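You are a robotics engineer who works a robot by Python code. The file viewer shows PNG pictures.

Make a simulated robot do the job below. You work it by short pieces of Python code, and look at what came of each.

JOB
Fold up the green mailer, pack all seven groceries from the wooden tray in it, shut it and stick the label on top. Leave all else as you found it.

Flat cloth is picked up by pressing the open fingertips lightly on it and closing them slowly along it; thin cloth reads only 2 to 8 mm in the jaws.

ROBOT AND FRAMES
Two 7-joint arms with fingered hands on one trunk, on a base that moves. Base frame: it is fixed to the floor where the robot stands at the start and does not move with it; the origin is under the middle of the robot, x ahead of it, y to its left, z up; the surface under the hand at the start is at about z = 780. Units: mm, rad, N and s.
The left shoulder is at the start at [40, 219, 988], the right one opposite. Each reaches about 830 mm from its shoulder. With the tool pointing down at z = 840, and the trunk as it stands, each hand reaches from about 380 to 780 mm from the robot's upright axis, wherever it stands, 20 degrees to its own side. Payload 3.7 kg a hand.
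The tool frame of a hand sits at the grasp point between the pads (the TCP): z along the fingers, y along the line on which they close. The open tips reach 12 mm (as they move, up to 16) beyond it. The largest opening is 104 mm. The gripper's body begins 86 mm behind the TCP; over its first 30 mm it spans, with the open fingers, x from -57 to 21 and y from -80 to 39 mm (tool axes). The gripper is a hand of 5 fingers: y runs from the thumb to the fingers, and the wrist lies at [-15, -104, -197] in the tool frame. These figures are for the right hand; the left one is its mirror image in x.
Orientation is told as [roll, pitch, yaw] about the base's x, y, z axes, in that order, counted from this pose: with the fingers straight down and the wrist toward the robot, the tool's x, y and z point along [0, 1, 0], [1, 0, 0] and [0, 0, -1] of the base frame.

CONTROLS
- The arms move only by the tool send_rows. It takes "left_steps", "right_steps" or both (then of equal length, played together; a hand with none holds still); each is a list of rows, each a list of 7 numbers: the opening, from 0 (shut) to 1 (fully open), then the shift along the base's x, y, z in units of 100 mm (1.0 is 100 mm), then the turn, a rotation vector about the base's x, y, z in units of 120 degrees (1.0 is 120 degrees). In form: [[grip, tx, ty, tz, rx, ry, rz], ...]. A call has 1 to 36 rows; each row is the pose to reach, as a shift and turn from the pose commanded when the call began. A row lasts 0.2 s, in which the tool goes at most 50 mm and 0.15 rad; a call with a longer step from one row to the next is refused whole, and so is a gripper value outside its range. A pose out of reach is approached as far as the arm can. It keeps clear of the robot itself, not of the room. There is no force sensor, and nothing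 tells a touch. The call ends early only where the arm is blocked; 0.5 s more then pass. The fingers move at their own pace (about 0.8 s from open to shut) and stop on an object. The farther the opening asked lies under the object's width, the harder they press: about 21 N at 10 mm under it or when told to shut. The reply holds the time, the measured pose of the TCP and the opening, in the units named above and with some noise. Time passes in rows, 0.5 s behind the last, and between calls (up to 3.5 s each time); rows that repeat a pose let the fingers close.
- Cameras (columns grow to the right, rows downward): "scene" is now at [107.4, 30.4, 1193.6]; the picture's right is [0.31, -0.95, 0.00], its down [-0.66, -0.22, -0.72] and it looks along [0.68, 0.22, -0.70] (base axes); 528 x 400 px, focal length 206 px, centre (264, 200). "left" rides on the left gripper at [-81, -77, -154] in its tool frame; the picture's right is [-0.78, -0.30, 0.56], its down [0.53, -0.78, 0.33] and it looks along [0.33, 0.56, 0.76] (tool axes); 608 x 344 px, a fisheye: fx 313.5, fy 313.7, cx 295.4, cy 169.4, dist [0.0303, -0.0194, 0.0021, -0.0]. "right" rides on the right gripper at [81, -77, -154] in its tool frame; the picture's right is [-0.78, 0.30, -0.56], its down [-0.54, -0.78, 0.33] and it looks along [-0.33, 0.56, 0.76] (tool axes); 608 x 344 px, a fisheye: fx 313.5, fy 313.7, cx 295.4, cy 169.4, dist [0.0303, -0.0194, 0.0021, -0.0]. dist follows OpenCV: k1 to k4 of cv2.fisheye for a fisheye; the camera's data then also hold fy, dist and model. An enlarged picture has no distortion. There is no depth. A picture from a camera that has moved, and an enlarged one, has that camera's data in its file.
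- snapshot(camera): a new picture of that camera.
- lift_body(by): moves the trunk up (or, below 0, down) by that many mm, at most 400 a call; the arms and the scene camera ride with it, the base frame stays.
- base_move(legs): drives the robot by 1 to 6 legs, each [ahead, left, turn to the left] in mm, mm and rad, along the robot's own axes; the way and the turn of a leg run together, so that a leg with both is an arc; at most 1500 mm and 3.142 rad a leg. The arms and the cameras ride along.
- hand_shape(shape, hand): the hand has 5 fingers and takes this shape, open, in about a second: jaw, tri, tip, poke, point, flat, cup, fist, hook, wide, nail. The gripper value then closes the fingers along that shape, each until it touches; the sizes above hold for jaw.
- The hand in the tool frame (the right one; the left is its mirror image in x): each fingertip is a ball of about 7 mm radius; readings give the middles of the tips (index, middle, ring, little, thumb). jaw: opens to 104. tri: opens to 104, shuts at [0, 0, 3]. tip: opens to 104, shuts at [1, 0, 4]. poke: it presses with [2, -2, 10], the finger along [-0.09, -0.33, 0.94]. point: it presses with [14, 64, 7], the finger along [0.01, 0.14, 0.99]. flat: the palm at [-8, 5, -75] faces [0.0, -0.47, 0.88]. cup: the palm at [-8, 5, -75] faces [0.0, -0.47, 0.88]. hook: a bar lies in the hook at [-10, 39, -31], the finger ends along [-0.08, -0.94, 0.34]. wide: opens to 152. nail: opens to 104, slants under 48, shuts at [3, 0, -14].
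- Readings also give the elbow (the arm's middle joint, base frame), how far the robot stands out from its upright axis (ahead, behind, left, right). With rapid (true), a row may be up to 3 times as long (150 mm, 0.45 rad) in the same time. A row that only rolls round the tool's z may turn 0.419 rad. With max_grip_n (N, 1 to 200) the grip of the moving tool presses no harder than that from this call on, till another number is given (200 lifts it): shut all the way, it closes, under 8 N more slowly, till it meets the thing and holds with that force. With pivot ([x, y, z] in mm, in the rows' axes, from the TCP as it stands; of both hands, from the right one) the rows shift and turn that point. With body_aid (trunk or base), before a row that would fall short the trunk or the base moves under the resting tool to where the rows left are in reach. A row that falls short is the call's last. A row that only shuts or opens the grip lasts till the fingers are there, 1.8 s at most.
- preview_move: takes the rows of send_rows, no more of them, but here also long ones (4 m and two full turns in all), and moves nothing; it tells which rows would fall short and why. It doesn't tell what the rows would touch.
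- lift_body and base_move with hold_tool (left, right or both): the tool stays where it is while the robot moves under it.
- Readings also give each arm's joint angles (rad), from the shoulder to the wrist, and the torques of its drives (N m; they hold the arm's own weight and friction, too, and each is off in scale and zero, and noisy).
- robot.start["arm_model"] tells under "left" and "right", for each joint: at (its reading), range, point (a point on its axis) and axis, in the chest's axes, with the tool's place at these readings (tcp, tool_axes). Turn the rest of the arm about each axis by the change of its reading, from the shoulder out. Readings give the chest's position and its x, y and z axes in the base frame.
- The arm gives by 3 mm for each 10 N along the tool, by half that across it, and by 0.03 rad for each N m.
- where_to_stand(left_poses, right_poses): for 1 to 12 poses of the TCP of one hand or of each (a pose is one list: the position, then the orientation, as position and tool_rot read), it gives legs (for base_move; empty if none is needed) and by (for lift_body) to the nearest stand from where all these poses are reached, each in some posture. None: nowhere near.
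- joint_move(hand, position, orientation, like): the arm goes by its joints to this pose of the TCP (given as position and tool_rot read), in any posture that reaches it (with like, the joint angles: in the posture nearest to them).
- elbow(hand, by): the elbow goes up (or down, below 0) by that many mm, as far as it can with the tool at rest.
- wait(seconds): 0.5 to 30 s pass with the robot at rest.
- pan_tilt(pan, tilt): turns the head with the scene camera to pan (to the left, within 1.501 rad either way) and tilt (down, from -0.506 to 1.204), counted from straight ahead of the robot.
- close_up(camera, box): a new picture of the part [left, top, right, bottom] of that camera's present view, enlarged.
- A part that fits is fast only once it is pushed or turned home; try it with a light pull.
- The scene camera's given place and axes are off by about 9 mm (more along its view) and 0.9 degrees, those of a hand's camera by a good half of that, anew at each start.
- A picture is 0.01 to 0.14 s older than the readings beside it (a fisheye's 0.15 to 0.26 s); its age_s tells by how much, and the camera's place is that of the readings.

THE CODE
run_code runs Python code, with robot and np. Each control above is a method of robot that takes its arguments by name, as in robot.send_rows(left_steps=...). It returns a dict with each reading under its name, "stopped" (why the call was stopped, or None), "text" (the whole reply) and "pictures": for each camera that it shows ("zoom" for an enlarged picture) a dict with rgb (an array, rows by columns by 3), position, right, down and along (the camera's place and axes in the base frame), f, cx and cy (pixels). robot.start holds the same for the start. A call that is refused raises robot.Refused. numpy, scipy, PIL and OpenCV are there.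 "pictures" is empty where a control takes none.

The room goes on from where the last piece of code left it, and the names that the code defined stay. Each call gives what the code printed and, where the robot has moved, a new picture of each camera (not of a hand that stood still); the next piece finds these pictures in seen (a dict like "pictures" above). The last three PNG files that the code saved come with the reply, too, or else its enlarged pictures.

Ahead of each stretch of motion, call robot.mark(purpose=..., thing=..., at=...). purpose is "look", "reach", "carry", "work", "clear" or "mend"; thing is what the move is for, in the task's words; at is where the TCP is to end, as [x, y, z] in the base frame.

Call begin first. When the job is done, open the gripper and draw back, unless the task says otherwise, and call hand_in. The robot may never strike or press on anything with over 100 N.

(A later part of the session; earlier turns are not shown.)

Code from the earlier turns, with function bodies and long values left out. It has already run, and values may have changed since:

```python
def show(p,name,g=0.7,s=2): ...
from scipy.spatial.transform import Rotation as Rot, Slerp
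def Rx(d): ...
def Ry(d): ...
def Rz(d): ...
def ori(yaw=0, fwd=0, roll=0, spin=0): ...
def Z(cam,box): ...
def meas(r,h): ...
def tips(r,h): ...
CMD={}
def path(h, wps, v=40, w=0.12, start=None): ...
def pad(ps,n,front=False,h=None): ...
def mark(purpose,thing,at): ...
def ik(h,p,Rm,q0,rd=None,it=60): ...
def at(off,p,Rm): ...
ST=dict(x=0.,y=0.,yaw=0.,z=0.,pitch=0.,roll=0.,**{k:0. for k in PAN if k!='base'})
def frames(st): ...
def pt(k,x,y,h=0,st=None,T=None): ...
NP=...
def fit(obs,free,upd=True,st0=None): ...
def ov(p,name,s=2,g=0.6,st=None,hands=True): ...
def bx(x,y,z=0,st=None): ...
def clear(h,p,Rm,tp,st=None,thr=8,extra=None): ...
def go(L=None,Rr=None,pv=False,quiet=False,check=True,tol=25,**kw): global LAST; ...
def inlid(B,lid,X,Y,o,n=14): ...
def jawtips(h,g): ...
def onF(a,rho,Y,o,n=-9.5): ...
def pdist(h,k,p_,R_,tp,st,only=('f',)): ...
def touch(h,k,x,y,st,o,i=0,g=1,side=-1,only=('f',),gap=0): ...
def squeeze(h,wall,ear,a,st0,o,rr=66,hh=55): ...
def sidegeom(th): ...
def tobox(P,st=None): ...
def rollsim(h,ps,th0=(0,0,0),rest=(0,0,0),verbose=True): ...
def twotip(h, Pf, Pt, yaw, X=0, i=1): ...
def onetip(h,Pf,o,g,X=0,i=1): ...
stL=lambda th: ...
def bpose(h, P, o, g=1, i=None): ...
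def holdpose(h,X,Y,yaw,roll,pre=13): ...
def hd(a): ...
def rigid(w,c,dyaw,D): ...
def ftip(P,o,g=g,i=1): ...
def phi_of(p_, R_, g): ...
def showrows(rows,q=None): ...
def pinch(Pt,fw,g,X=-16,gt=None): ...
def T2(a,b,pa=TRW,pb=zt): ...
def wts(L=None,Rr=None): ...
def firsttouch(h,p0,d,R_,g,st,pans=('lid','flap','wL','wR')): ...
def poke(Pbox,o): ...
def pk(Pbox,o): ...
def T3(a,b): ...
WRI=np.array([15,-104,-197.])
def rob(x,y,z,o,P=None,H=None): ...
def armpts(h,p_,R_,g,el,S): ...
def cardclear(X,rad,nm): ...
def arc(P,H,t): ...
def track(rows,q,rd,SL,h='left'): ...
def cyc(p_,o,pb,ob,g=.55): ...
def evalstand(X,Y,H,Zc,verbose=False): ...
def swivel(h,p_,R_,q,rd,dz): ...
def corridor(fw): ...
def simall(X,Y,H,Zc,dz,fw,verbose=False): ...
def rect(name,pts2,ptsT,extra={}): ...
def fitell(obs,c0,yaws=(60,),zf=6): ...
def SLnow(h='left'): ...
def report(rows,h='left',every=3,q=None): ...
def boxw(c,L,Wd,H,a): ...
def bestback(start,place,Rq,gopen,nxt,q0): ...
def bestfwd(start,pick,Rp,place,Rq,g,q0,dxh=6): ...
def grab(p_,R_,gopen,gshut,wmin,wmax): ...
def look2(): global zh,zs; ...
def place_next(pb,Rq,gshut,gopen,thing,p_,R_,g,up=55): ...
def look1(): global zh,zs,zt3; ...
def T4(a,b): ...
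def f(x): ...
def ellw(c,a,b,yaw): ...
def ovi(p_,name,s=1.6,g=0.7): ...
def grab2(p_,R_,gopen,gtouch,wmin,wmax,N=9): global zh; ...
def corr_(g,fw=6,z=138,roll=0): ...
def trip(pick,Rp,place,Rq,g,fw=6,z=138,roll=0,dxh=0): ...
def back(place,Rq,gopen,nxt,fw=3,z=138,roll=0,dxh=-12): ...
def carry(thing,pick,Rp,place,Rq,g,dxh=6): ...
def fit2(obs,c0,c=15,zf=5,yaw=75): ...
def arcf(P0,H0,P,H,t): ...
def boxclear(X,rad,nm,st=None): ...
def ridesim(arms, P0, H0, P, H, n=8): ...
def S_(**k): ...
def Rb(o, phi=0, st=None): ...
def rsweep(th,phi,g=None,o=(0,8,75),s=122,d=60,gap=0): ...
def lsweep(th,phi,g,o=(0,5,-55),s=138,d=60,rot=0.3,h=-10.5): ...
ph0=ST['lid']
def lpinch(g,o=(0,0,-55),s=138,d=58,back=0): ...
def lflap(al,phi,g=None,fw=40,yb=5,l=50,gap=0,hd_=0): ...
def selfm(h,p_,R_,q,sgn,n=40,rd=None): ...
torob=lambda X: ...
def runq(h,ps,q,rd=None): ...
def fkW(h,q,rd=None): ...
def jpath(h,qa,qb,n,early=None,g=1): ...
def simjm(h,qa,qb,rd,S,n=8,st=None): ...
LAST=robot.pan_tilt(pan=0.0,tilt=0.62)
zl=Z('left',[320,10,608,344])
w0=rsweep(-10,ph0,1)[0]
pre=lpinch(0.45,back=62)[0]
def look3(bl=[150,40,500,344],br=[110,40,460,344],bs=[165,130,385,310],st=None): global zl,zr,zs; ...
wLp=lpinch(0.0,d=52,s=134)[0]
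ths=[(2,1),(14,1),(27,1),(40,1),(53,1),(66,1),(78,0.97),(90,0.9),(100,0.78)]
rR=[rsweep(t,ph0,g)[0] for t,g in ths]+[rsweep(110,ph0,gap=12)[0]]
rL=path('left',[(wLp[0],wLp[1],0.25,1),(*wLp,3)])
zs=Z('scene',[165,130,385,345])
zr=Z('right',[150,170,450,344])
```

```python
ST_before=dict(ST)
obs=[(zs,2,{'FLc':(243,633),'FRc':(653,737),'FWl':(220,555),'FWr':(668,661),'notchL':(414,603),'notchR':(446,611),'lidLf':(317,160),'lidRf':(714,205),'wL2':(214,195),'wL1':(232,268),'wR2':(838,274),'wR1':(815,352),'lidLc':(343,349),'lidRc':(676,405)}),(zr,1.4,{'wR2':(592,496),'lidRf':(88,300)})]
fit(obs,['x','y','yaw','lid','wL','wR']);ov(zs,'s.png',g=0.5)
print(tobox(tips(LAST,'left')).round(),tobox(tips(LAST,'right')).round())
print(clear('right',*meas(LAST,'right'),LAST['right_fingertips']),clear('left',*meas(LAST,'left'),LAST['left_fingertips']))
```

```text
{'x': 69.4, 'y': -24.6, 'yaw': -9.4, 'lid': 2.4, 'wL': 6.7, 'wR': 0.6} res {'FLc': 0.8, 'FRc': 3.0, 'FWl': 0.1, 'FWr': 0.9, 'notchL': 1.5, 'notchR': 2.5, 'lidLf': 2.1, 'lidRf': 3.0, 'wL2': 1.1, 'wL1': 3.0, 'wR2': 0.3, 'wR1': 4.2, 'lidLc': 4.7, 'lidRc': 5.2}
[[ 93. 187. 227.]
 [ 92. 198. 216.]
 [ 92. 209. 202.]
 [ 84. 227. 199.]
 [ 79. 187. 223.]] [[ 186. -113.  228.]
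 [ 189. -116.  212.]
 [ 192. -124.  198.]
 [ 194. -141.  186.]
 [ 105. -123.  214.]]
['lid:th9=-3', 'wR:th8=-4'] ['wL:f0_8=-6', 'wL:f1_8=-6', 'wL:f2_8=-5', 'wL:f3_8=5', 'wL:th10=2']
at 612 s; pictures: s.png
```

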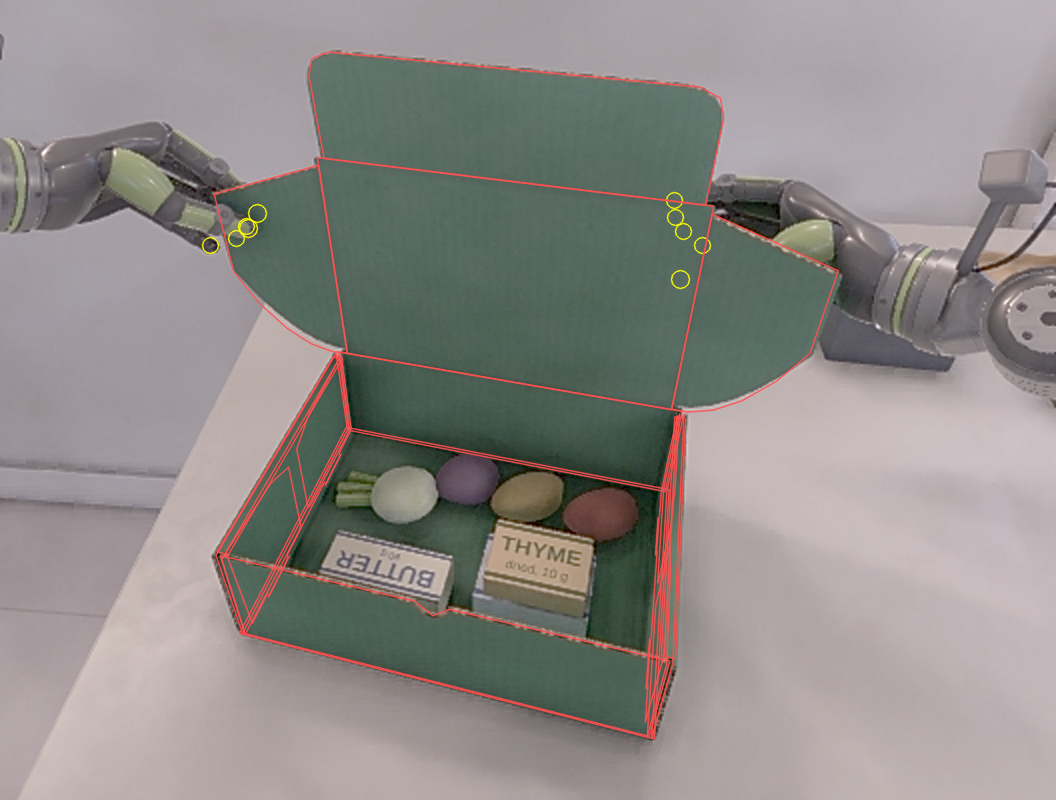

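```python
SG={'left':1,'right':-1};WN={'left':'wL','right':'wR'}
def Rw(h,beta,phi,st,gam=35): return Rz(st['yaw'])@Ry(-phi)@Rz(SG[h]*beta)@ori(0,0,-SG[h]*(90-gam))
def wpinch(h,th,beta,g=0,st=None,s=134,d=52,back=0,gam=35):
    st=dict(st or ST);st[WN[h]]=th;R_=Rw(h,beta,st['lid'],st,gam);P=pt(WN[h],192.5+s,SG[h]*(133+d),-1.5,st);tp=jawtips(h,0)[0]*[1,0,1]
    return [at(tp,P,R_)-R_[:,2]*back,R_,g],st
def wpush(h,th,phi,beta,g,st=None,s=134,d=52,rot=0.3,gam=35):
    st=dict(st or ST);p0_=st['lid'];st[WN[h]]=th;st['lid']=phi;R_=Rw(h,beta,p0_+(phi-p0_)*rot,st,gam);P=pt(WN[h],192.5+s,SG[h]*(133+d),-10.5,st)
    return [at(jawtips(h,g)[0],P,R_),R_,g],st
def wdist(h,w): return round(np.linalg.norm(w[0]+w[1]@(np.array(WRI)*[SG[h],1,1])-SLnow(h)))
def simseq(h,seq,q,prev,thr=10):
    for w,st in seq:
        for x in path(h,[w],start=prev): q,e,el=ik(h,x[0],x[1],q)
        prev=w;print(round(st[WN[h]]),round(st['lid']),round(st['flap']),tobox(w[0],st).round(),round(w[2],2),wdist(h,w),q.round(1),round(e,3),tobox(el,st).round(),cardclear(*armpts(h,*w,el,SLnow(h)))[0],clear(h,w[0],w[1],jawtips(h,w[2]),st,thr=thr,extra=el))
    return q
SB=dict(ST_before)
for h in ('left','right'):
    seq=[wpinch(h,0,0,st=SB),wpinch(h,20,22,st=SB),wpinch(h,45,42,st=SB),wpinch(h,68,55,st=SB),wpush(h,85,3,45,0.3,SB),wpush(h,100,3,30,0.55,SB),wpush(h,100,25,20,0.6,SB),wpush(h,100,48,15,0.6,SB)]
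    simseq(h,seq,LAST[h+'_joint angles'],CMD[h]);print()
```

```text
0 3 4 [ 96. 192. 227.] 0 467 [ 0.9  0.7 -0.5  1.5  1.4 -1.1  0.7] 0.0 [-259.  439.  180.] 792 ['wL:f0_8=-2', 'wL:f1_8=-2', 'wL:f2_8=-0', 'wL:f3_8=6', 'wL:th10=-1']
20 3 4 [ 75. 188. 226.] 0 380 [ 0.8  0.8 -0.5  1.9  0.9 -1.   1.4] 0.0 [-291.  458.  167.] 782 ['wL:f0_8=-2', 'wL:f1_8=-2', 'wL:f2_8=-1', 'wL:f3_8=5', 'wL:th10=-1']
45 3 4 [ 54. 175. 225.] 0 322 [ 0.8  0.7 -0.6  2.2  0.4 -1.4  1.9] 0.0 [-276.  428.  144.] 753 ['wL:f0_8=-2', 'wL:f1_8=-1', 'wL:f2_8=1', 'wL:f3_8=7', 'wL:th10=-2']
68 3 4 [ 42. 156. 225.] 0 310 [ 0.8  0.5 -0.7  2.2  0.1 -1.7  2.1] 0.0 [-247.  384.  134.] 707 ['wL:f0_8=-2', 'wL:f1_8=0', 'wL:f2_8=4', 'wL:th10=-2']
85 3 4 [ 24. 135. 224.] 0.3 295 [ 0.8  0.6 -0.7  2.3  0.2 -1.6  2. ] 0.0 [-257.  397.  133.] 707 ['wL:f0_8=0', 'wL:f1_8=7']
100 3 4 [ 10. 121. 223.] 0.55 294 [ 0.8  0.7 -0.6  2.3  0.5 -1.4  1.8] 0.0 [-277.  427.  140.] 686 ['wL:f0_8=0', 'wL:f1_8=9']
100 25 4 [-39. 126. 188.] 0.6 260 [ 0.5  0.9 -0.5  2.4  0.5 -1.   1.8] 0.0 [-352.  473.  134.] 690 ['wL:f0_8=0', 'wL:f1_8=10']
100 48 4 [-69. 129. 135.] 0.6 259 [ 0.1  0.9 -0.5  2.4  0.2 -0.7  1.7] 0.0 [-418.  487.  125.] 695 ['wL:f0_8=0']

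0 3 4 [  96. -192.  227.] 0 478 [ 1.5  1.  -1.4  1.5  2.1 -0.6  0.5] 0.0 [-287. -467.  298.] 137 ['wR:f0_8=-2', 'wR:f1_8=-2', 'wR:f2_8=-0', 'wR:f3_8=6', 'wR:th10=-1']
20 3 4 [  75. -188.  226.] 0 389 [ 1.7  1.2 -1.7  1.9  1.  -0.5  1.8] 0.0 [-322. -487.  322.] 173 ['wR:f0_8=-2', 'wR:f1_8=-2', 'wR:f2_8=-1', 'wR:f3_8=5', 'wR:th10=-1']
45 3 4 [  54. -175.  225.] 0 324 [ 1.6  1.1 -1.6  2.2  0.5 -1.   2.4] 0.0 [-303. -477.  311.] 164 ['wR:f0_8=-2', 'wR:f1_8=-1', 'wR:f2_8=1', 'wR:f3_8=7', 'wR:th10=-2']
68 3 4 [  42. -156.  225.] 0 305 [ 1.6  0.9 -1.5  2.2  0.4 -1.5  2.7] 0.0 [-259. -445.  310.] 150 ['wR:f0_8=-2', 'wR:f1_8=0', 'wR:f2_8=4', 'wR:th10=-2']
85 3 4 [  24. -135.  224.] 0.3 291 [ 1.6  1.  -1.6  2.3  0.5 -1.3  2.6] 0.0 [-274. -458.  310.] 153 ['wR:f0_8=0', 'wR:f1_8=6']
100 3 4 [   9. -120.  223.] 0.55 294 [ 1.6  1.1 -1.6  2.3  0.5 -1.   2.4] 0.0 [-304. -477.  312.] 165 ['wR:f0_8=0', 'wR:f1_8=9']
100 25 4 [ -39. -126.  187.] 0.6 264 [ 1.4  1.3 -1.6  2.4  0.2 -0.7  2.4] 0.0 [-357. -502.  292.] 188 ['wR:f0_8=0', 'wR:f1_8=10']
100 48 4 [ -70. -129.  135.] 0.6 266 [ 1.1  1.3 -1.6  2.4 -0.4 -0.6  2.7] 0.0 [-384. -508.  269.] 197 ['wR:f0_8=0']
at 612 s; pictures: none, as the robot has not moved
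```

```python
p_,R_,g=CMD['right'];Yb=Rz(ST['yaw'])
wp=wpinch('right',0,-6,0.42)[0];pre=wpinch('right',0,-6,0.5,back=68)[0];pre[0]=pre[0]+[0,0,-22]
rR=path('right',[(p_+Yb@[9,-35,2],R_,0.62,1),(p_+Yb@[8,-112,10],Rw('right',-8,3,ST,25),0.55,2),(p_+Yb@[-18,-130,18],Rw('right',-7,3,ST,30),0.5,1),(*pre,2),(*wp,3)])
q=LAST['right_joint angles']
for x in rR: q,e,el=ik('right',x[0],x[1],q);print(tobox(x[0]).round(),q.round(1),round(e,3),clear('right',x[0],x[1],jawtips('right',x[2]),thr=14),cardclear(*armpts('right',*x,el,SLnow('right'))))
```

```text
[ 158. -159.  222.] [ 1.1  1.1 -1.1  1.7  2.3 -0.3  0.4] 0.0 ['wR:th7=6'] (136, 'fore')
[ 157. -198.  226.] [ 1.1  1.2 -1.1  1.7  2.2 -0.4  0.4] 0.0 ['wR:th8=9'] (126, 'fore')
[ 157. -236.  230.] [ 1.2  1.2 -1.1  1.6  2.2 -0.6  0.4] 0.0 [] (112, 'fore')
[ 131. -254.  238.] [ 1.3  1.3 -1.2  1.8  2.1 -0.6  0.6] 0.0 [] (123, 'fore')
[ 116. -251.  241.] [ 1.3  1.4 -1.2  1.8  2.  -0.6  0.7] 0.0 [] (139, 'fore')
[ 102. -247.  244.] [ 1.4  1.4 -1.2  1.9  1.9 -0.6  0.8] 0.0 [] (154, 'fore')
[ 100. -229.  238.] [ 1.4  1.4 -1.3  1.9  1.8 -0.6  0.9] 0.0 [] (162, 'fore')
[  99. -210.  233.] [ 1.4  1.3 -1.3  2.   1.7 -0.6  1. ] 0.0 [] (167, 'fore')
[  98. -192.  227.] [ 1.4  1.3 -1.3  2.   1.6 -0.6  1.1] 0.0 [] (171, 'fore')
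at 612 s; pictures: none, as the robot has not moved
```

```python
mark('mend','right wing of the lid',wp[0])
rR2=rR+path('right',[(wp[0],wp[1],0.0,3)],start=rR[-1])+[[wp[0],wp[1],0.0]]
go(Rr=rR2,max_grip_n=14)
look3(bs=[165,130,385,345])
```

```text
t 617.1 stopped None
 right p [ 131.3 -224.5  225.6] err [-3.1  5.2 -1.3] yfr [ 0.7  4.8 54.8] w 0.0 jaw q [1.42, 1.29, -1.35, 1.99, 1.54, -0.53, 1.16] elb [-214. -575.  300.]
at 617 s; pictures: scene, right, l.png, r.png, s.png
```

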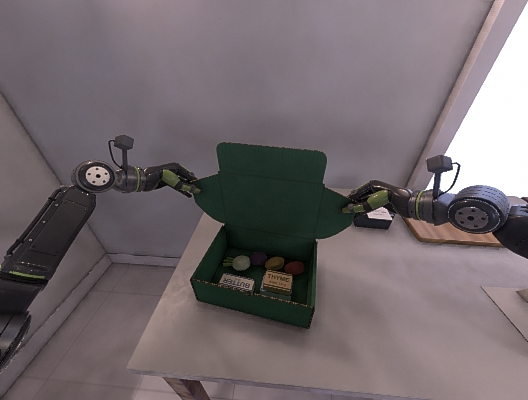

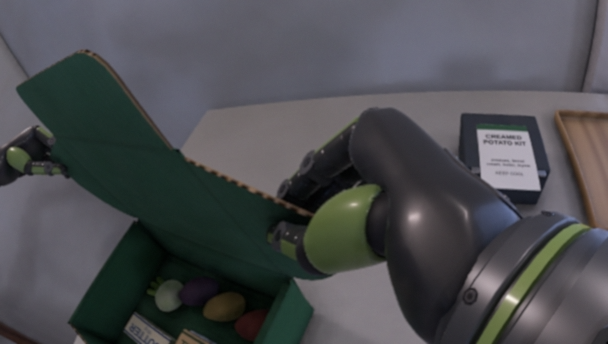

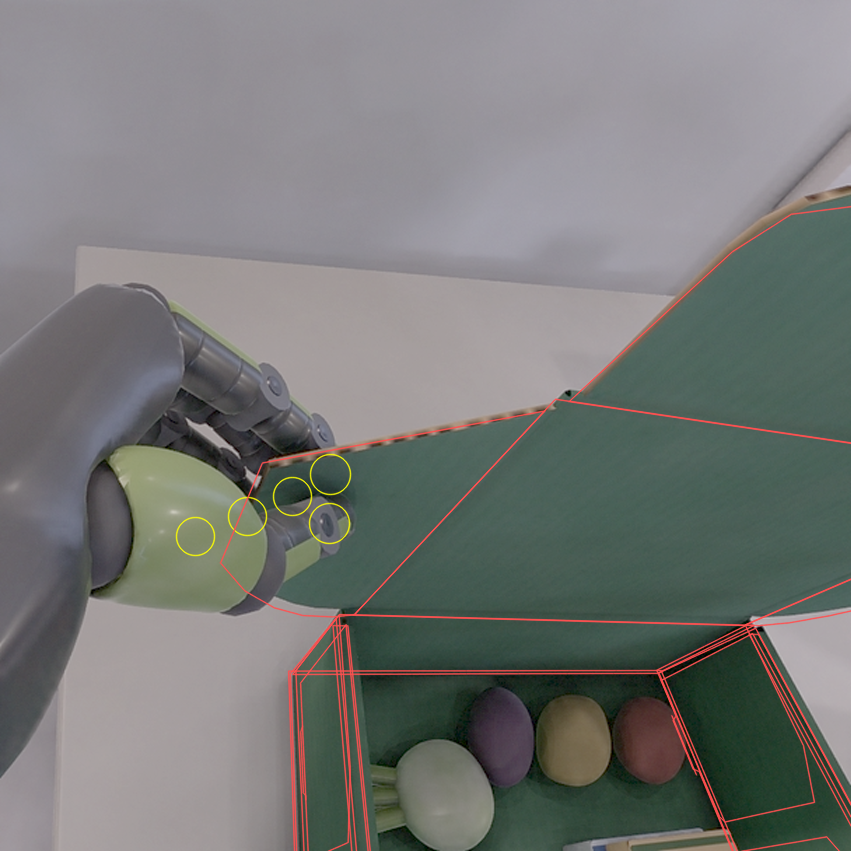

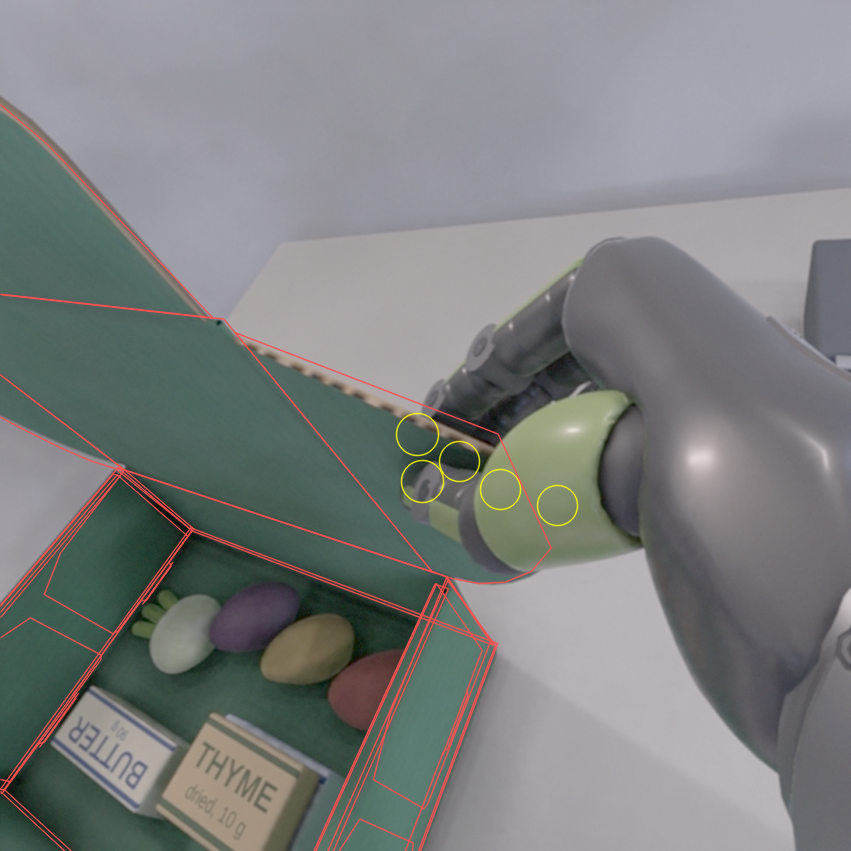

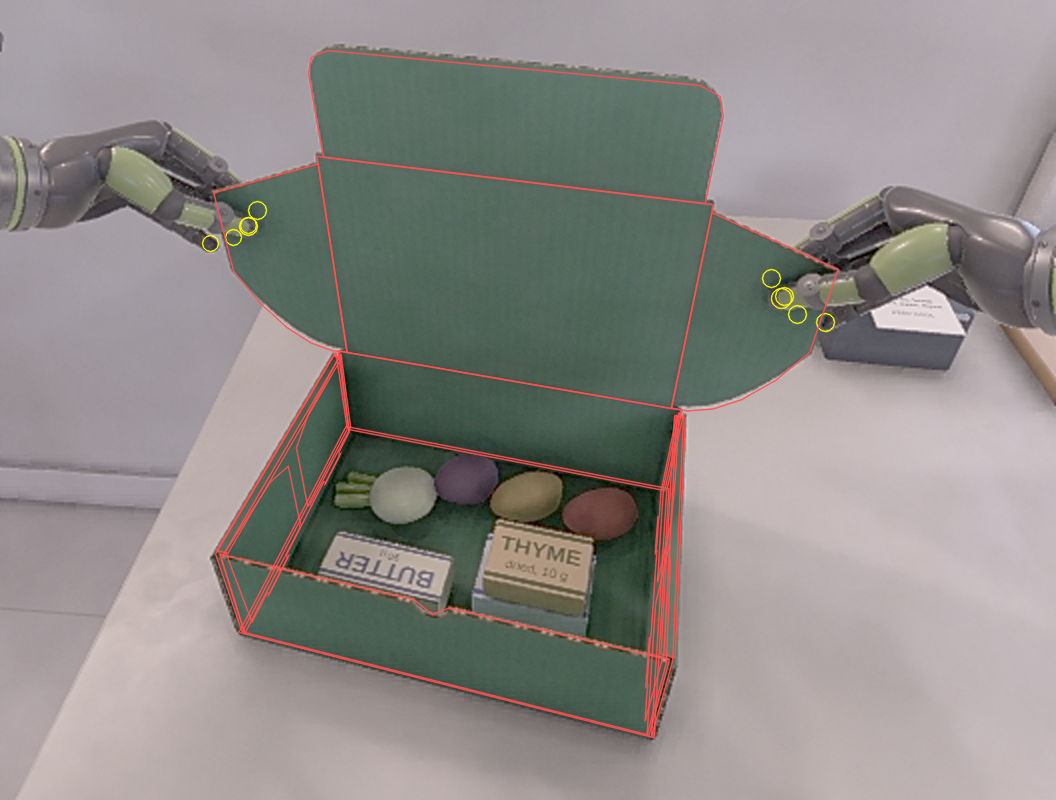

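```python
c=CMD['left'][0].copy();w=CMD['right']
rR=[[c+Rz(14.5*t)@(w[0]-c)+[6*t,0,0],Rz(8.5*t)@w[1],0.0] for t in (0.08,0.22,0.4,0.6,0.78,0.92,1.0)]
wl=CMD['left'];rL=[[wl[0]+[6*t,0,0],wl[1],0.0] for t in (0.08,0.22,0.4,0.6,0.78,0.92,1.0)]
mark('mend','green mailer',rR[-1][0]);go(L=rL,Rr=rR,max_grip_n=14)
look3(bs=[165,130,385,310],st=SB)
```

```text
t 619.7 stopped None
 left p [193.7 152.2 226.3] err [-1.5  2.8 -0.4] yfr [ -0.    5.4 -54.8] w 0.0 jaw q [0.93, 0.72, -0.46, 1.52, 1.44, -1.07, 0.69] elb [-181.  369.  184.]
 right p [ 233.9 -228.4  226.6] err [-3.2  2.9 -0.3] yfr [ 9.5  4.7 54.4] w 0.0 jaw q [1.38, 0.96, -1.23, 1.39, 2.02, -0.74, 0.47] elb [-127. -520.  280.]
at 620 s; pictures: scene, right, left, l.png, r.png, s.png
```

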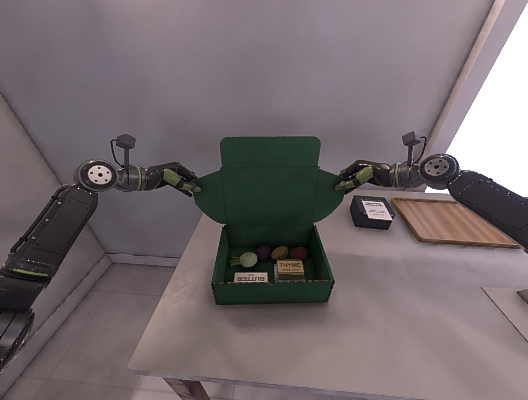

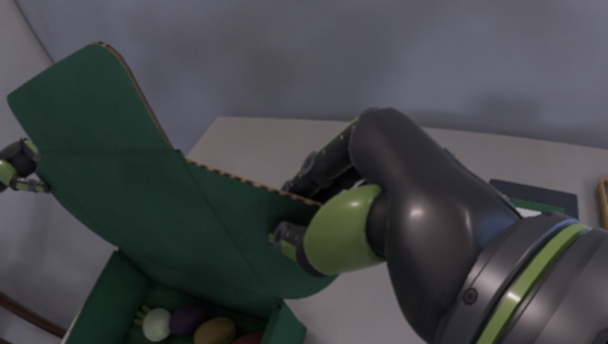

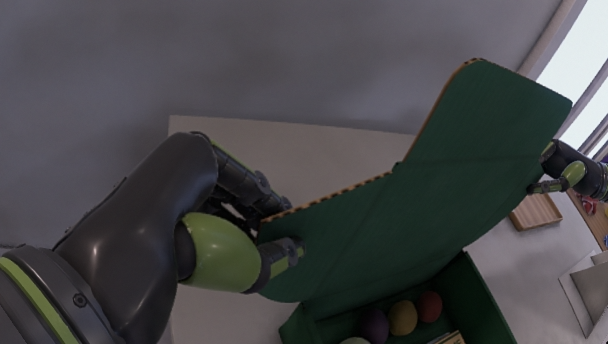

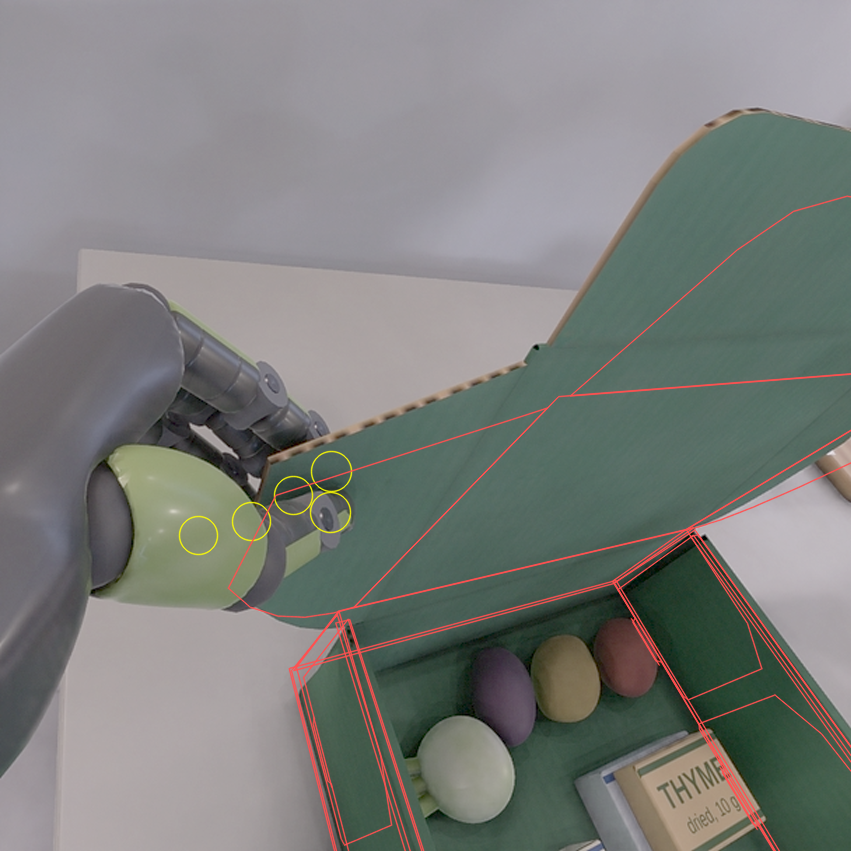

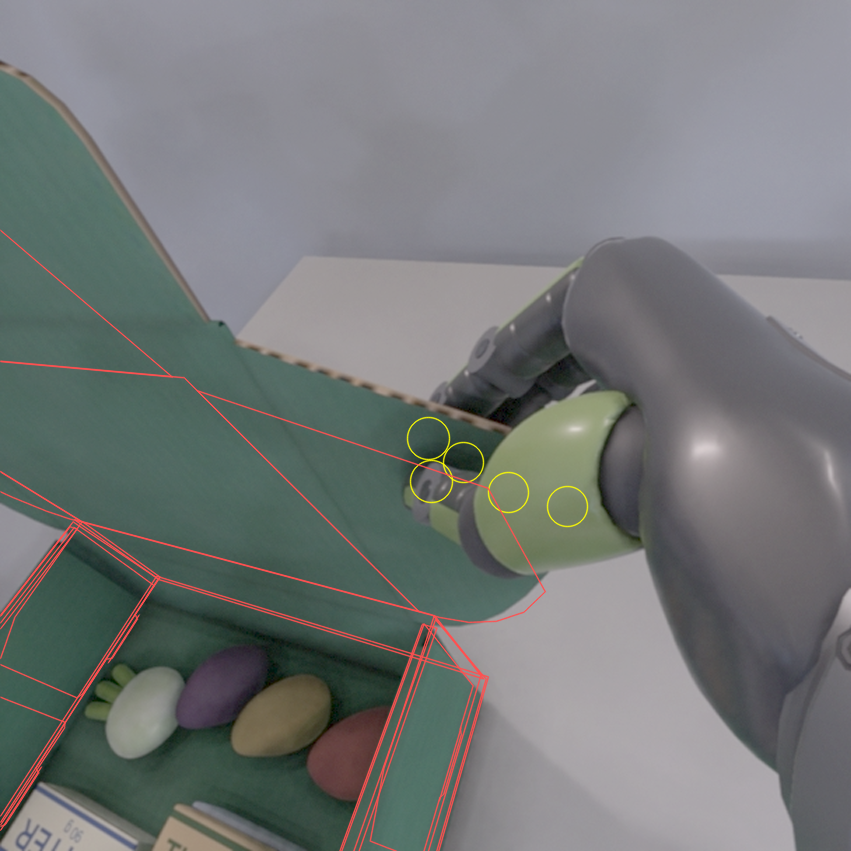

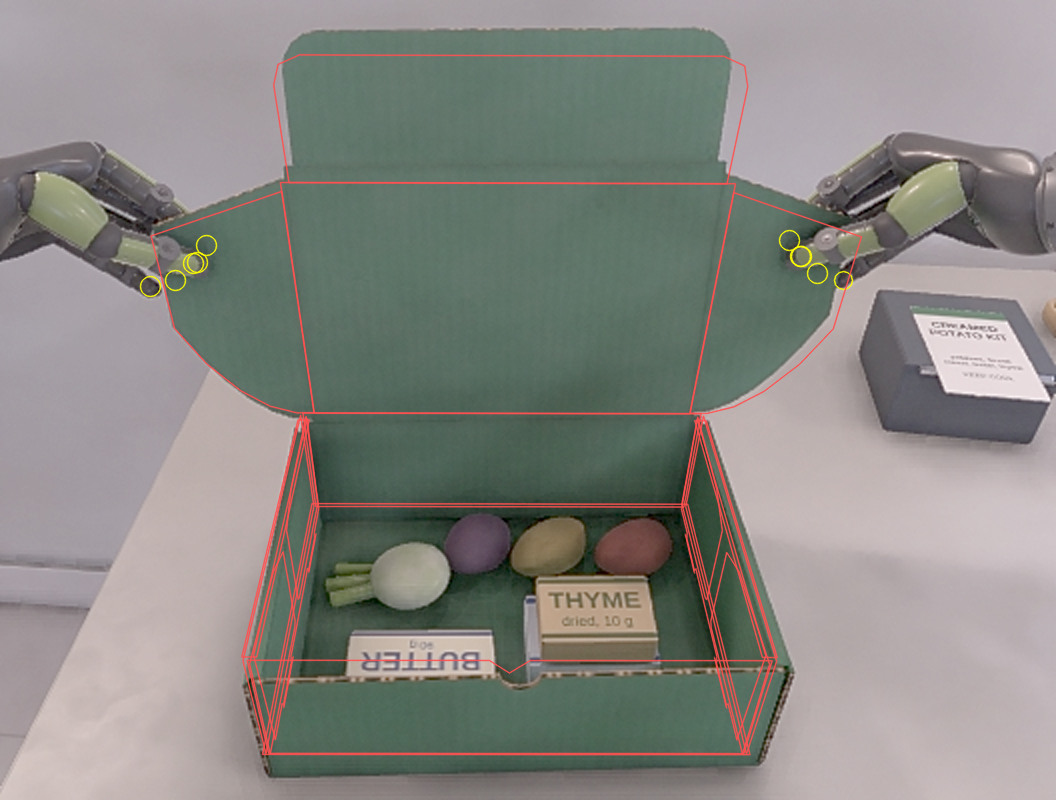

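```python
obs=[(zs,2,{'FLc':(269,774),'FRc':(760,761),'FWl':(250,684),'FWr':(786,670),'notchL':(497,676),'notchR':(541,674),'lidLf':(286,165),'lidRf':(724,163),'lidLc':(312,416),'lidRc':(694,411),'flapL':(303,34),'flapR':(712,32)}),
 (zl,1.4,{'lidLf':(537,352),'wL2':(271,464),'flapL':(735,118)}),(zr,1.4,{'lidRf':(217,325),'flapR':(15,70)})]
ST.update(x=100,y=-55,yaw=5.5,lid=-5,wL=10,wR=5)
fit(obs,['x','y','yaw','lid','wL','flap']);ov(zs,'s.png',g=0.5);ov(zl,'l.png',s=1.4,g=0.5);ov(zr,'r.png',s=1.4,g=0.5)
def inpanel(k,P,st=None):
    Ti=np.linalg.inv(frames(st or ST)[k]);return np.array(P)@Ti[:3,:3].T+Ti[:3,3]
for h in ('left','right'): print((inpanel('lid',tips(LAST,h))-[192.5,SG[h]*133,1.5]).round(1).tolist())
```

```text
{'x': 101.5, 'y': -52.6, 'yaw': 5.6, 'lid': -5.8, 'wL': 1.3, 'flap': -0.0} res {'FLc': 2.6, 'FRc': 3.3, 'FWl': 2.7, 'FWr': 1.1, 'notchL': 1.4, 'notchR': 0.2, 'lidLf': 2.9, 'lidRf': 4.6, 'lidLc': 5.5, 'lidRc': 5.6, 'flapL': 2.8, 'flapR': 5.0, 'wL2': 0.8}
[[135.1, 55.3, -1.7], [122.4, 65.5, -2.9], [110.5, 78.4, -3.1], [105.4, 95.9, -4.5], [129.4, 58.7, 10.3]]
[[134.0, -48.4, -3.9], [122.5, -57.7, -4.5], [109.8, -70.8, -4.3], [104.3, -89.5, -5.6], [128.5, -52.9, 8.8]]
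at 620 s; pictures: s.png, l.png, r.png
```

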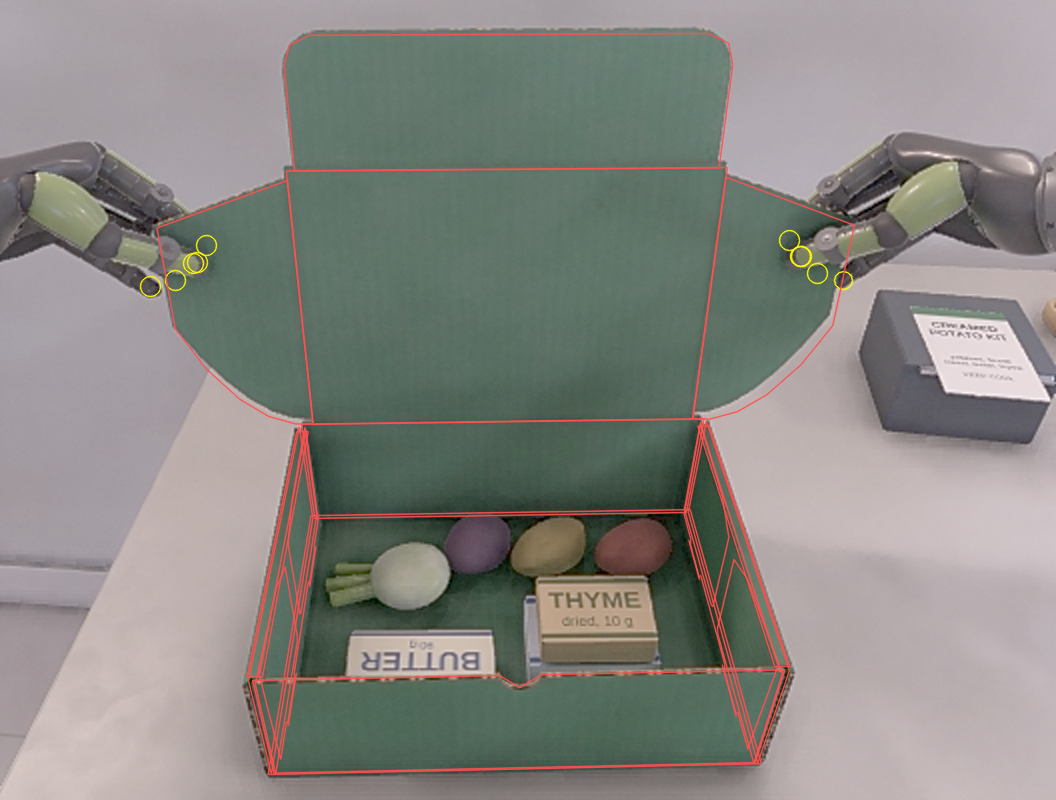

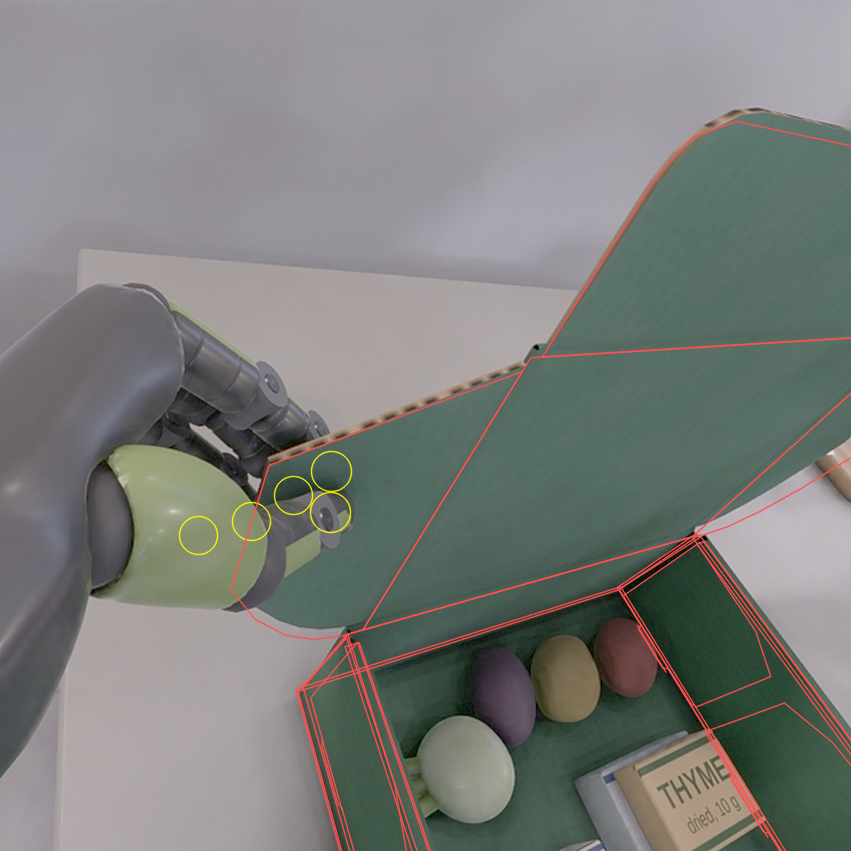

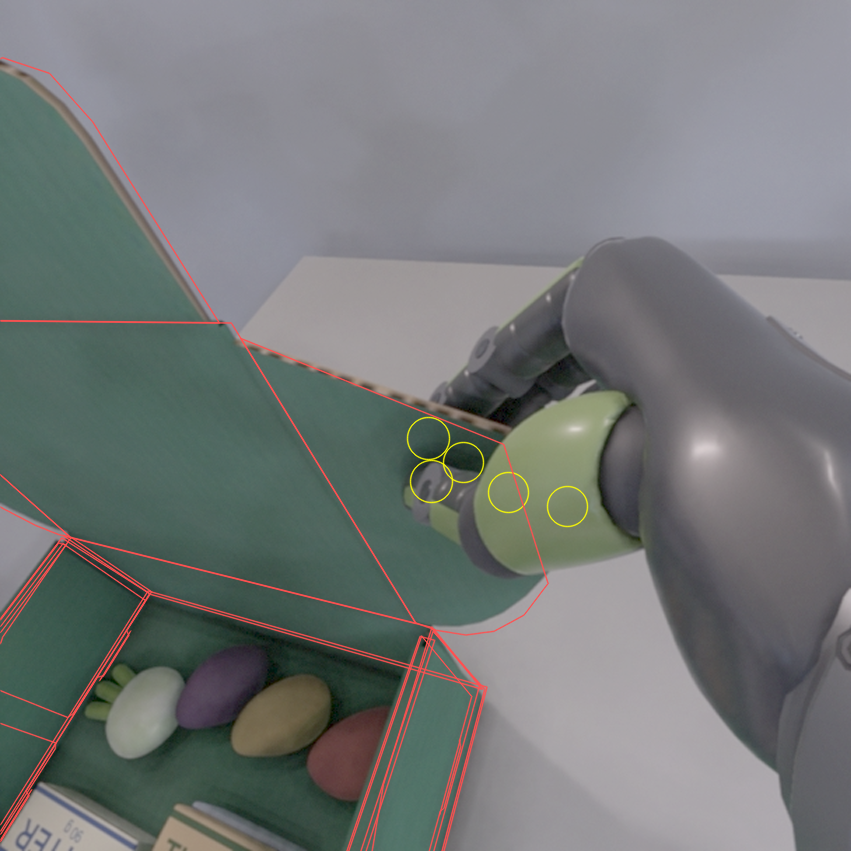

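```python
ST['wR']=2.0;ST['wL']=2.0
ERR={h:meas(LAST,h)[0]-CMD[h][0] for h in CMD};print(ERR)
PW={};TP0={}
for h in CMD:
    tp=np.array(LAST[h+'_fingertips']);TP0[h]=(tp[4]+0.5*(tp[0]+tp[1]))/2;p_,R_=meas(LAST,h);PW[h]=inpanel(WN[h],p_+R_@TP0[h]);print(h,TP0[h],PW[h]-[192.5,SG[h]*133,1.5])
ST1=dict(ST)
def bend(h,th,beta,phi,dz=0):
    st=dict(ST1);st[WN[h]]=th;st['lid']=phi;P=(frames(st)[WN[h]]@[PW[h][0],PW[h][1],0.5*(PW[h][2]+1.5) if th>10 else PW[h][2],1])[:3]
    R_=Rw(h,beta,phi if th>15 else 0,st);return [at(TP0[h],P,R_)-ERR[h]+[0,0,dz],R_,0.0],st
steps=[(8,7,-5,-0.5),(15,14,-4.5,-1),(23,21,-4,-1.5),(32,28,-3.5,-2),(41,35,-3,-2),(50,42,-2.5,-2),(59,48,-2,-2),(68,54,-1.5,-2)]
rows={h:[bend(h,*s)[0] for s in steps] for h in CMD}
for h in CMD:
    pv=CMD[h]
    for x in rows[h]: print(h,(x[0]-pv[0]).round(1),round(Rot.from_matrix(x[1]@pv[1].T).magnitude(),3));pv=x
```

```text
{'left': array([-1.5,  2.8, -0.4]), 'right': array([-3.2,  2.9, -0.3])}
left [ 0.4 -0.4  3.1] [129.1  59.7   1.9]
right [-1.6 -1.8  3.4] [128.4 -53.    0.5]
left [-8.  -1.5  0.3] 0.154
left [-7.4 -2.2  0.1] 0.122
left [-8.7 -3.7  0.2] 0.141
left [-9.2 -5.4  0. ] 0.122
left [-8.2 -6.6  0.3] 0.122
left [-7.1 -7.7  0.1] 0.122
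left [-5.9 -8.5 -0.1] 0.105
left [-4.5 -9.1 -0.2] 0.105
right [-7.3 -0.4  0.1] 0.121
right [-7.5  0.4  0.1] 0.122
right [-8.3  1.5  0. ] 0.141
right [-9.1  2.9  0. ] 0.122
right [-8.6  4.1  0.3] 0.122
right [-7.8  5.2  0.1] 0.122
right [-6.9  6.2 -0. ] 0.105
right [-5.8  7.  -0.2] 0.105
at 620 s; pictures: none, as the robot has not moved
```

```python
steps=[(5,3,-5.4,-0.3)]+steps
rows={h:[bend(h,*s)[0] for s in steps] for h in CMD}
mark('work','wings of the lid',rows['left'][-1][0])
go(L=rows['left'],Rr=rows['right'],max_grip_n=14)
ST.update(wL=68,wR=68,lid=-1.5);look3(bs=[165,130,385,310])
```

```text
t 622.1 stopped None
 left p [133.7 109.2 228.5] err [-2.4  4.5  1. ] yfr [ 61.1  -1.3 -54.3] w 0.0 jaw q [0.94, 0.56, -0.74, 2.21, 0.22, -1.81, 2.13] elb [-152.  323.  160.]
 right p [ 173.3 -204.6  228.7] err [-2.5 -0.   1.3] yfr [-49.   -0.7  54. ] w 0.0 jaw q [1.56, 0.94, -1.48, 2.17, 0.56, -1.39, 2.55] elb [-120. -513.  310.]
at 622 s; pictures: scene, right, left, l.png, r.png, s.png
```

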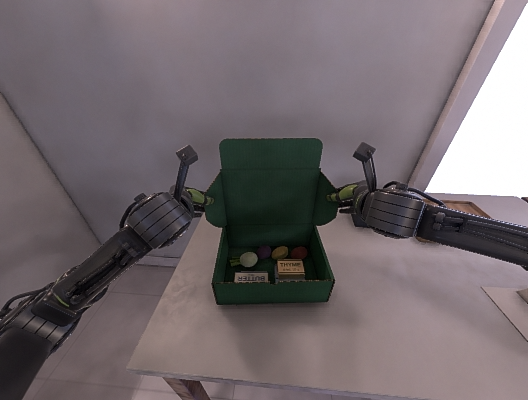

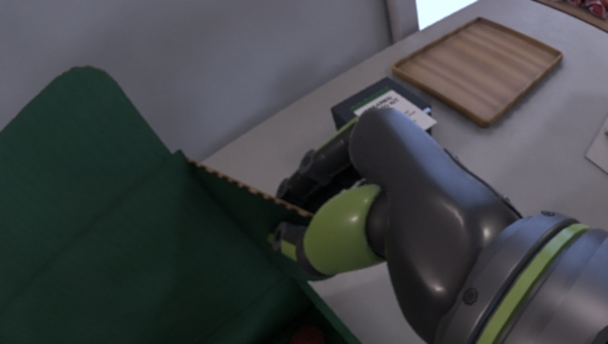

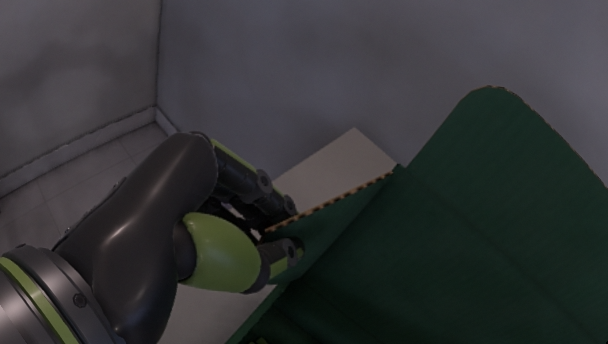

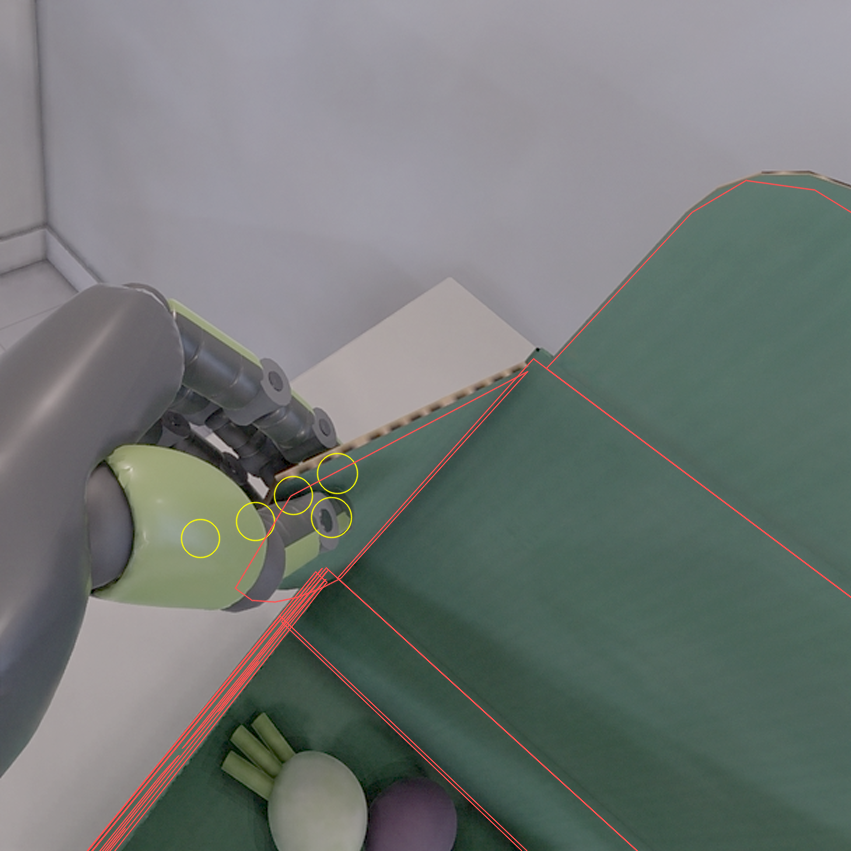

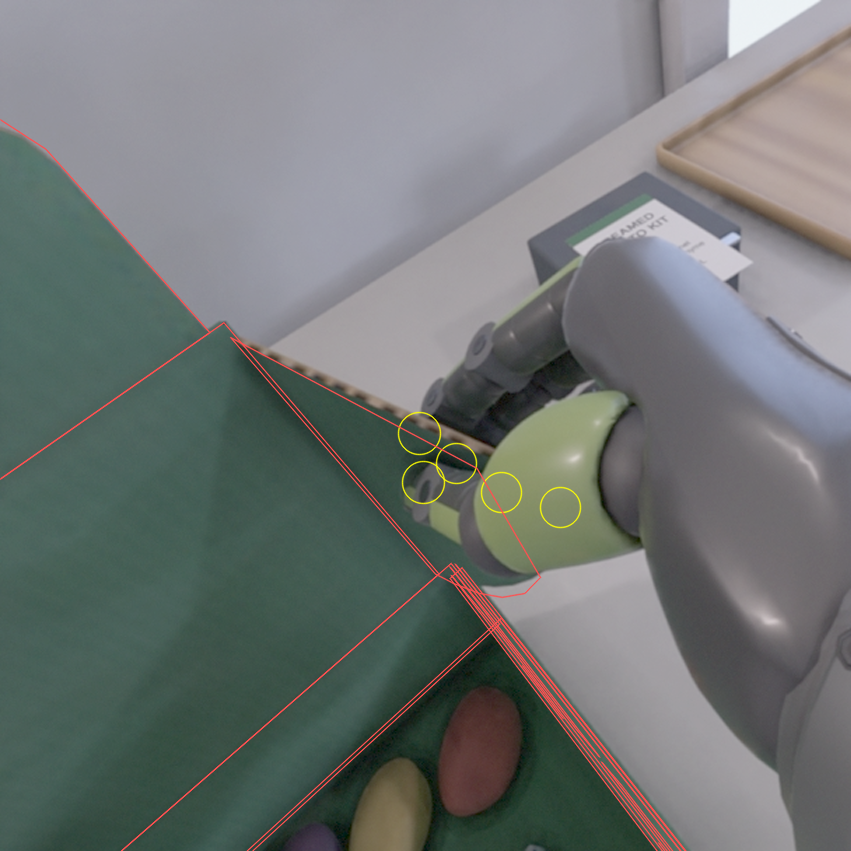

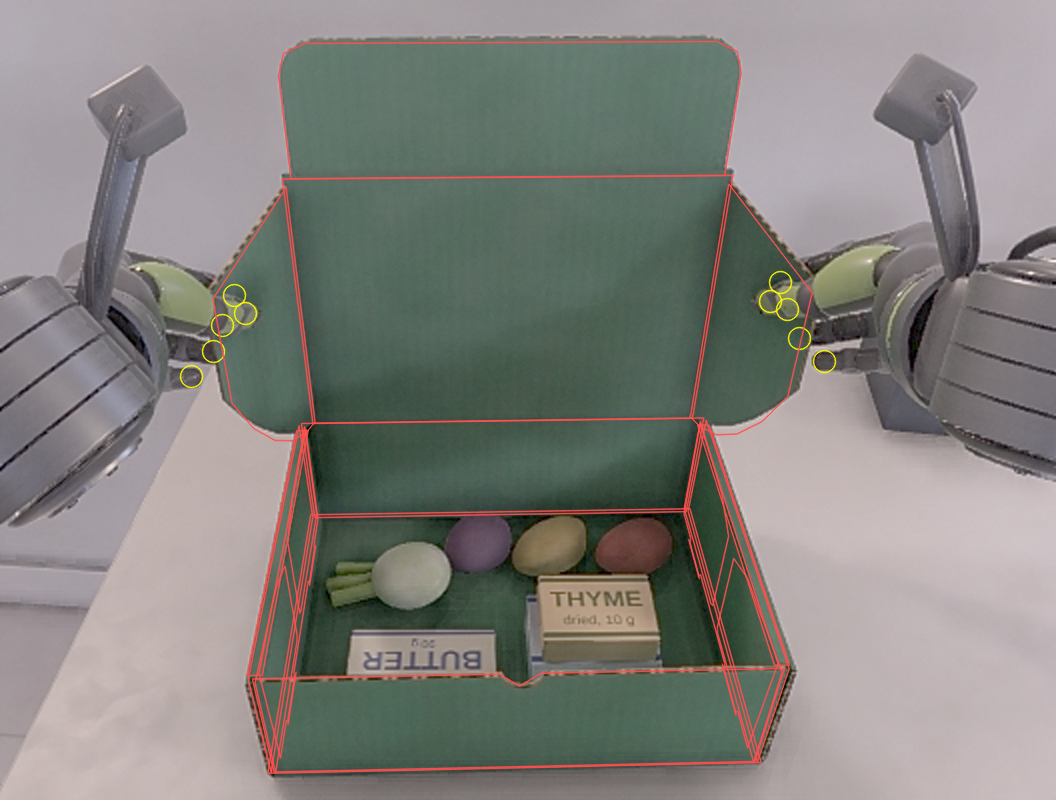

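```python
ST.update(wL=64,wR=64)
IX={h:inpanel(WN[h],tips(LAST,h)[0])-[192.5,SG[h]*133,1.5] for h in CMD};print(IX)
E0=np.array([-2,2.5,0.])
def push(h,th,phi,beta,g,hh=-10.5,rot=0.3,s=None,d=None):
    st=S_(lid=phi);st[WN[h]]=th;R_=Rw(h,beta,-1.5+(phi+1.5)*rot,st);P=pt(WN[h],192.5+(s or IX[h][0]),SG[h]*(133+(d or abs(IX[h][1]))),hh,st)
    return [at(jawtips(h,g)[0],P,R_)-E0,R_,g],st
steps=[(76,-1.5,55,0.0,-8.5),(83,-1.5,54,0.0,-8.5),(89,-1.5,50,0.12,-9),(95,-1.5,44,0.24,-9.5),(100,-1.5,37,0.35,-10),(105,-1.5,30,0.45,-10.5),(108,-1.5,23,0.5,-10.5)]
rows={h:[push(h,*s)[0] for s in steps] for h in CMD}
for h in CMD:
    pv=CMD[h]
    for x in rows[h]: print(h,(x[0]-pv[0]).round(1),round(Rot.from_matrix(x[1]@pv[1].T).magnitude(),3));pv=x
    simseq(h,[push(h,*s) for s in steps[1::2]]+[push(h,108,-1.5,23,0.5),push(h,108,25,12,0.5),push(h,106,50,5,0.5)],LAST[h+'_joint angles'],CMD[h])
```

```text
{'left': array([134.5,  54.9,  -1.5]), 'right': array([134.3, -47.8,  -5.9])}
left [-2.7 -4.9  2.2] 0.017
left [-1.5 -6.4  0.1] 0.017
left [-4.1 -9.7  0.2] 0.07
left [-4.6 -8.7  0.2] 0.105
left [-4.9 -6.   0.2] 0.122
left [-4.8 -4.5  0.1] 0.122
left [-2.9 -0.6  0.1] 0.122
83 -2 0 [ 45. 142. 230.] 0.0 313 [ 1.   0.5 -0.8  2.2  0.2 -1.8  2.1] 0.0 [-207.  387.  161.] 693 ['wL:f0_8=-4', 'wL:f1_8=1', 'wL:f2_8=7', 'wL:th8=-7']
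95 -2 0 [ 34. 125. 230.] 0.24 304 [ 0.9  0.6 -0.7  2.2  0.3 -1.7  2.1] 0.0 [-216.  400.  158.] 696 ['wL:f0_8=-4', 'wL:f1_8=4', 'wL:th10=8']
105 -2 0 [ 23. 115. 230.] 0.45 304 [ 0.9  0.7 -0.6  2.2  0.6 -1.5  1.9] 0.0 [-236.  428.  159.] 681 ['wL:f0_8=-3', 'wL:f1_8=6']
108 -2 0 [ 20. 115. 230.] 0.5 312 [ 0.9  0.7 -0.6  2.2  0.7 -1.3  1.8] 0.0 [-247.  442.  162.] 681 ['wL:f0_8=-3', 'wL:f1_8=6']
108 25 0 [-36. 121. 190.] 0.5 269 [ 0.5  0.9 -0.5  2.4  0.7 -1.   1.6] 0.0 [-325.  491.  150.] 687 ['wL:f0_8=-3', 'wL:f1_8=7']
106 50 0 [-67. 127. 132.] 0.5 269 [ 0.2  1.  -0.5  2.4  0.5 -0.6  1.5] 0.0 [-387.  514.  149.] 694 ['wL:f0_8=-3', 'wL:f1_8=8']
right [-6.2  5.7  1.8] 0.017
right [-2.5  5.2  0.1] 0.017
right [-5.9  8.1  0.1] 0.07
right [-6.3  6.9  0.1] 0.105
right [-6.1  4.4  0.1] 0.122
right [-5.7  2.9  0.1] 0.122
right [-3.  -0.4  0.1] 0.122
83 -2 0 [  52. -147.  229.] 0.0 318 [ 1.6  0.9 -1.5  2.2  0.6 -1.4  2.6] 0.0 [-255. -433.  311.] 150 ['wR:f0_8=1', 'wR:f1_8=6', 'wR:th8=-10']
95 -2 0 [  41. -131.  230.] 0.24 312 [ 1.6  1.  -1.5  2.2  0.6 -1.2  2.5] 0.0 [-271. -446.  310.] 151 ['wR:f0_8=2', 'wR:f1_8=9', 'wR:th9=-0']
105 -2 0 [  30. -122.  230.] 0.45 320 [ 1.6  1.1 -1.5  2.2  0.8 -0.9  2.2] 0.0 [-299. -465.  310.] 160 ['wR:f0_8=2']
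108 -2 0 [  27. -122.  230.] 0.5 332 [ 1.6  1.1 -1.5  2.1  0.9 -0.8  2. ] 0.0 [-310. -471.  312.] 166 ['wR:f0_8=2']
108 25 0 [ -30. -129.  192.] 0.5 297 [ 1.4  1.3 -1.5  2.3  0.7 -0.5  1.9] 0.0 [-369. -495.  295.] 195 ['wR:f0_8=2']
106 50 0 [ -63. -134.  136.] 0.5 297 [ 1.   1.4 -1.4  2.3  0.1 -0.2  2.2] 0.0 [-400. -501.  273.] 190 ['wR:f0_8=2']
at 622 s; pictures: none, as the robot has not moved
```

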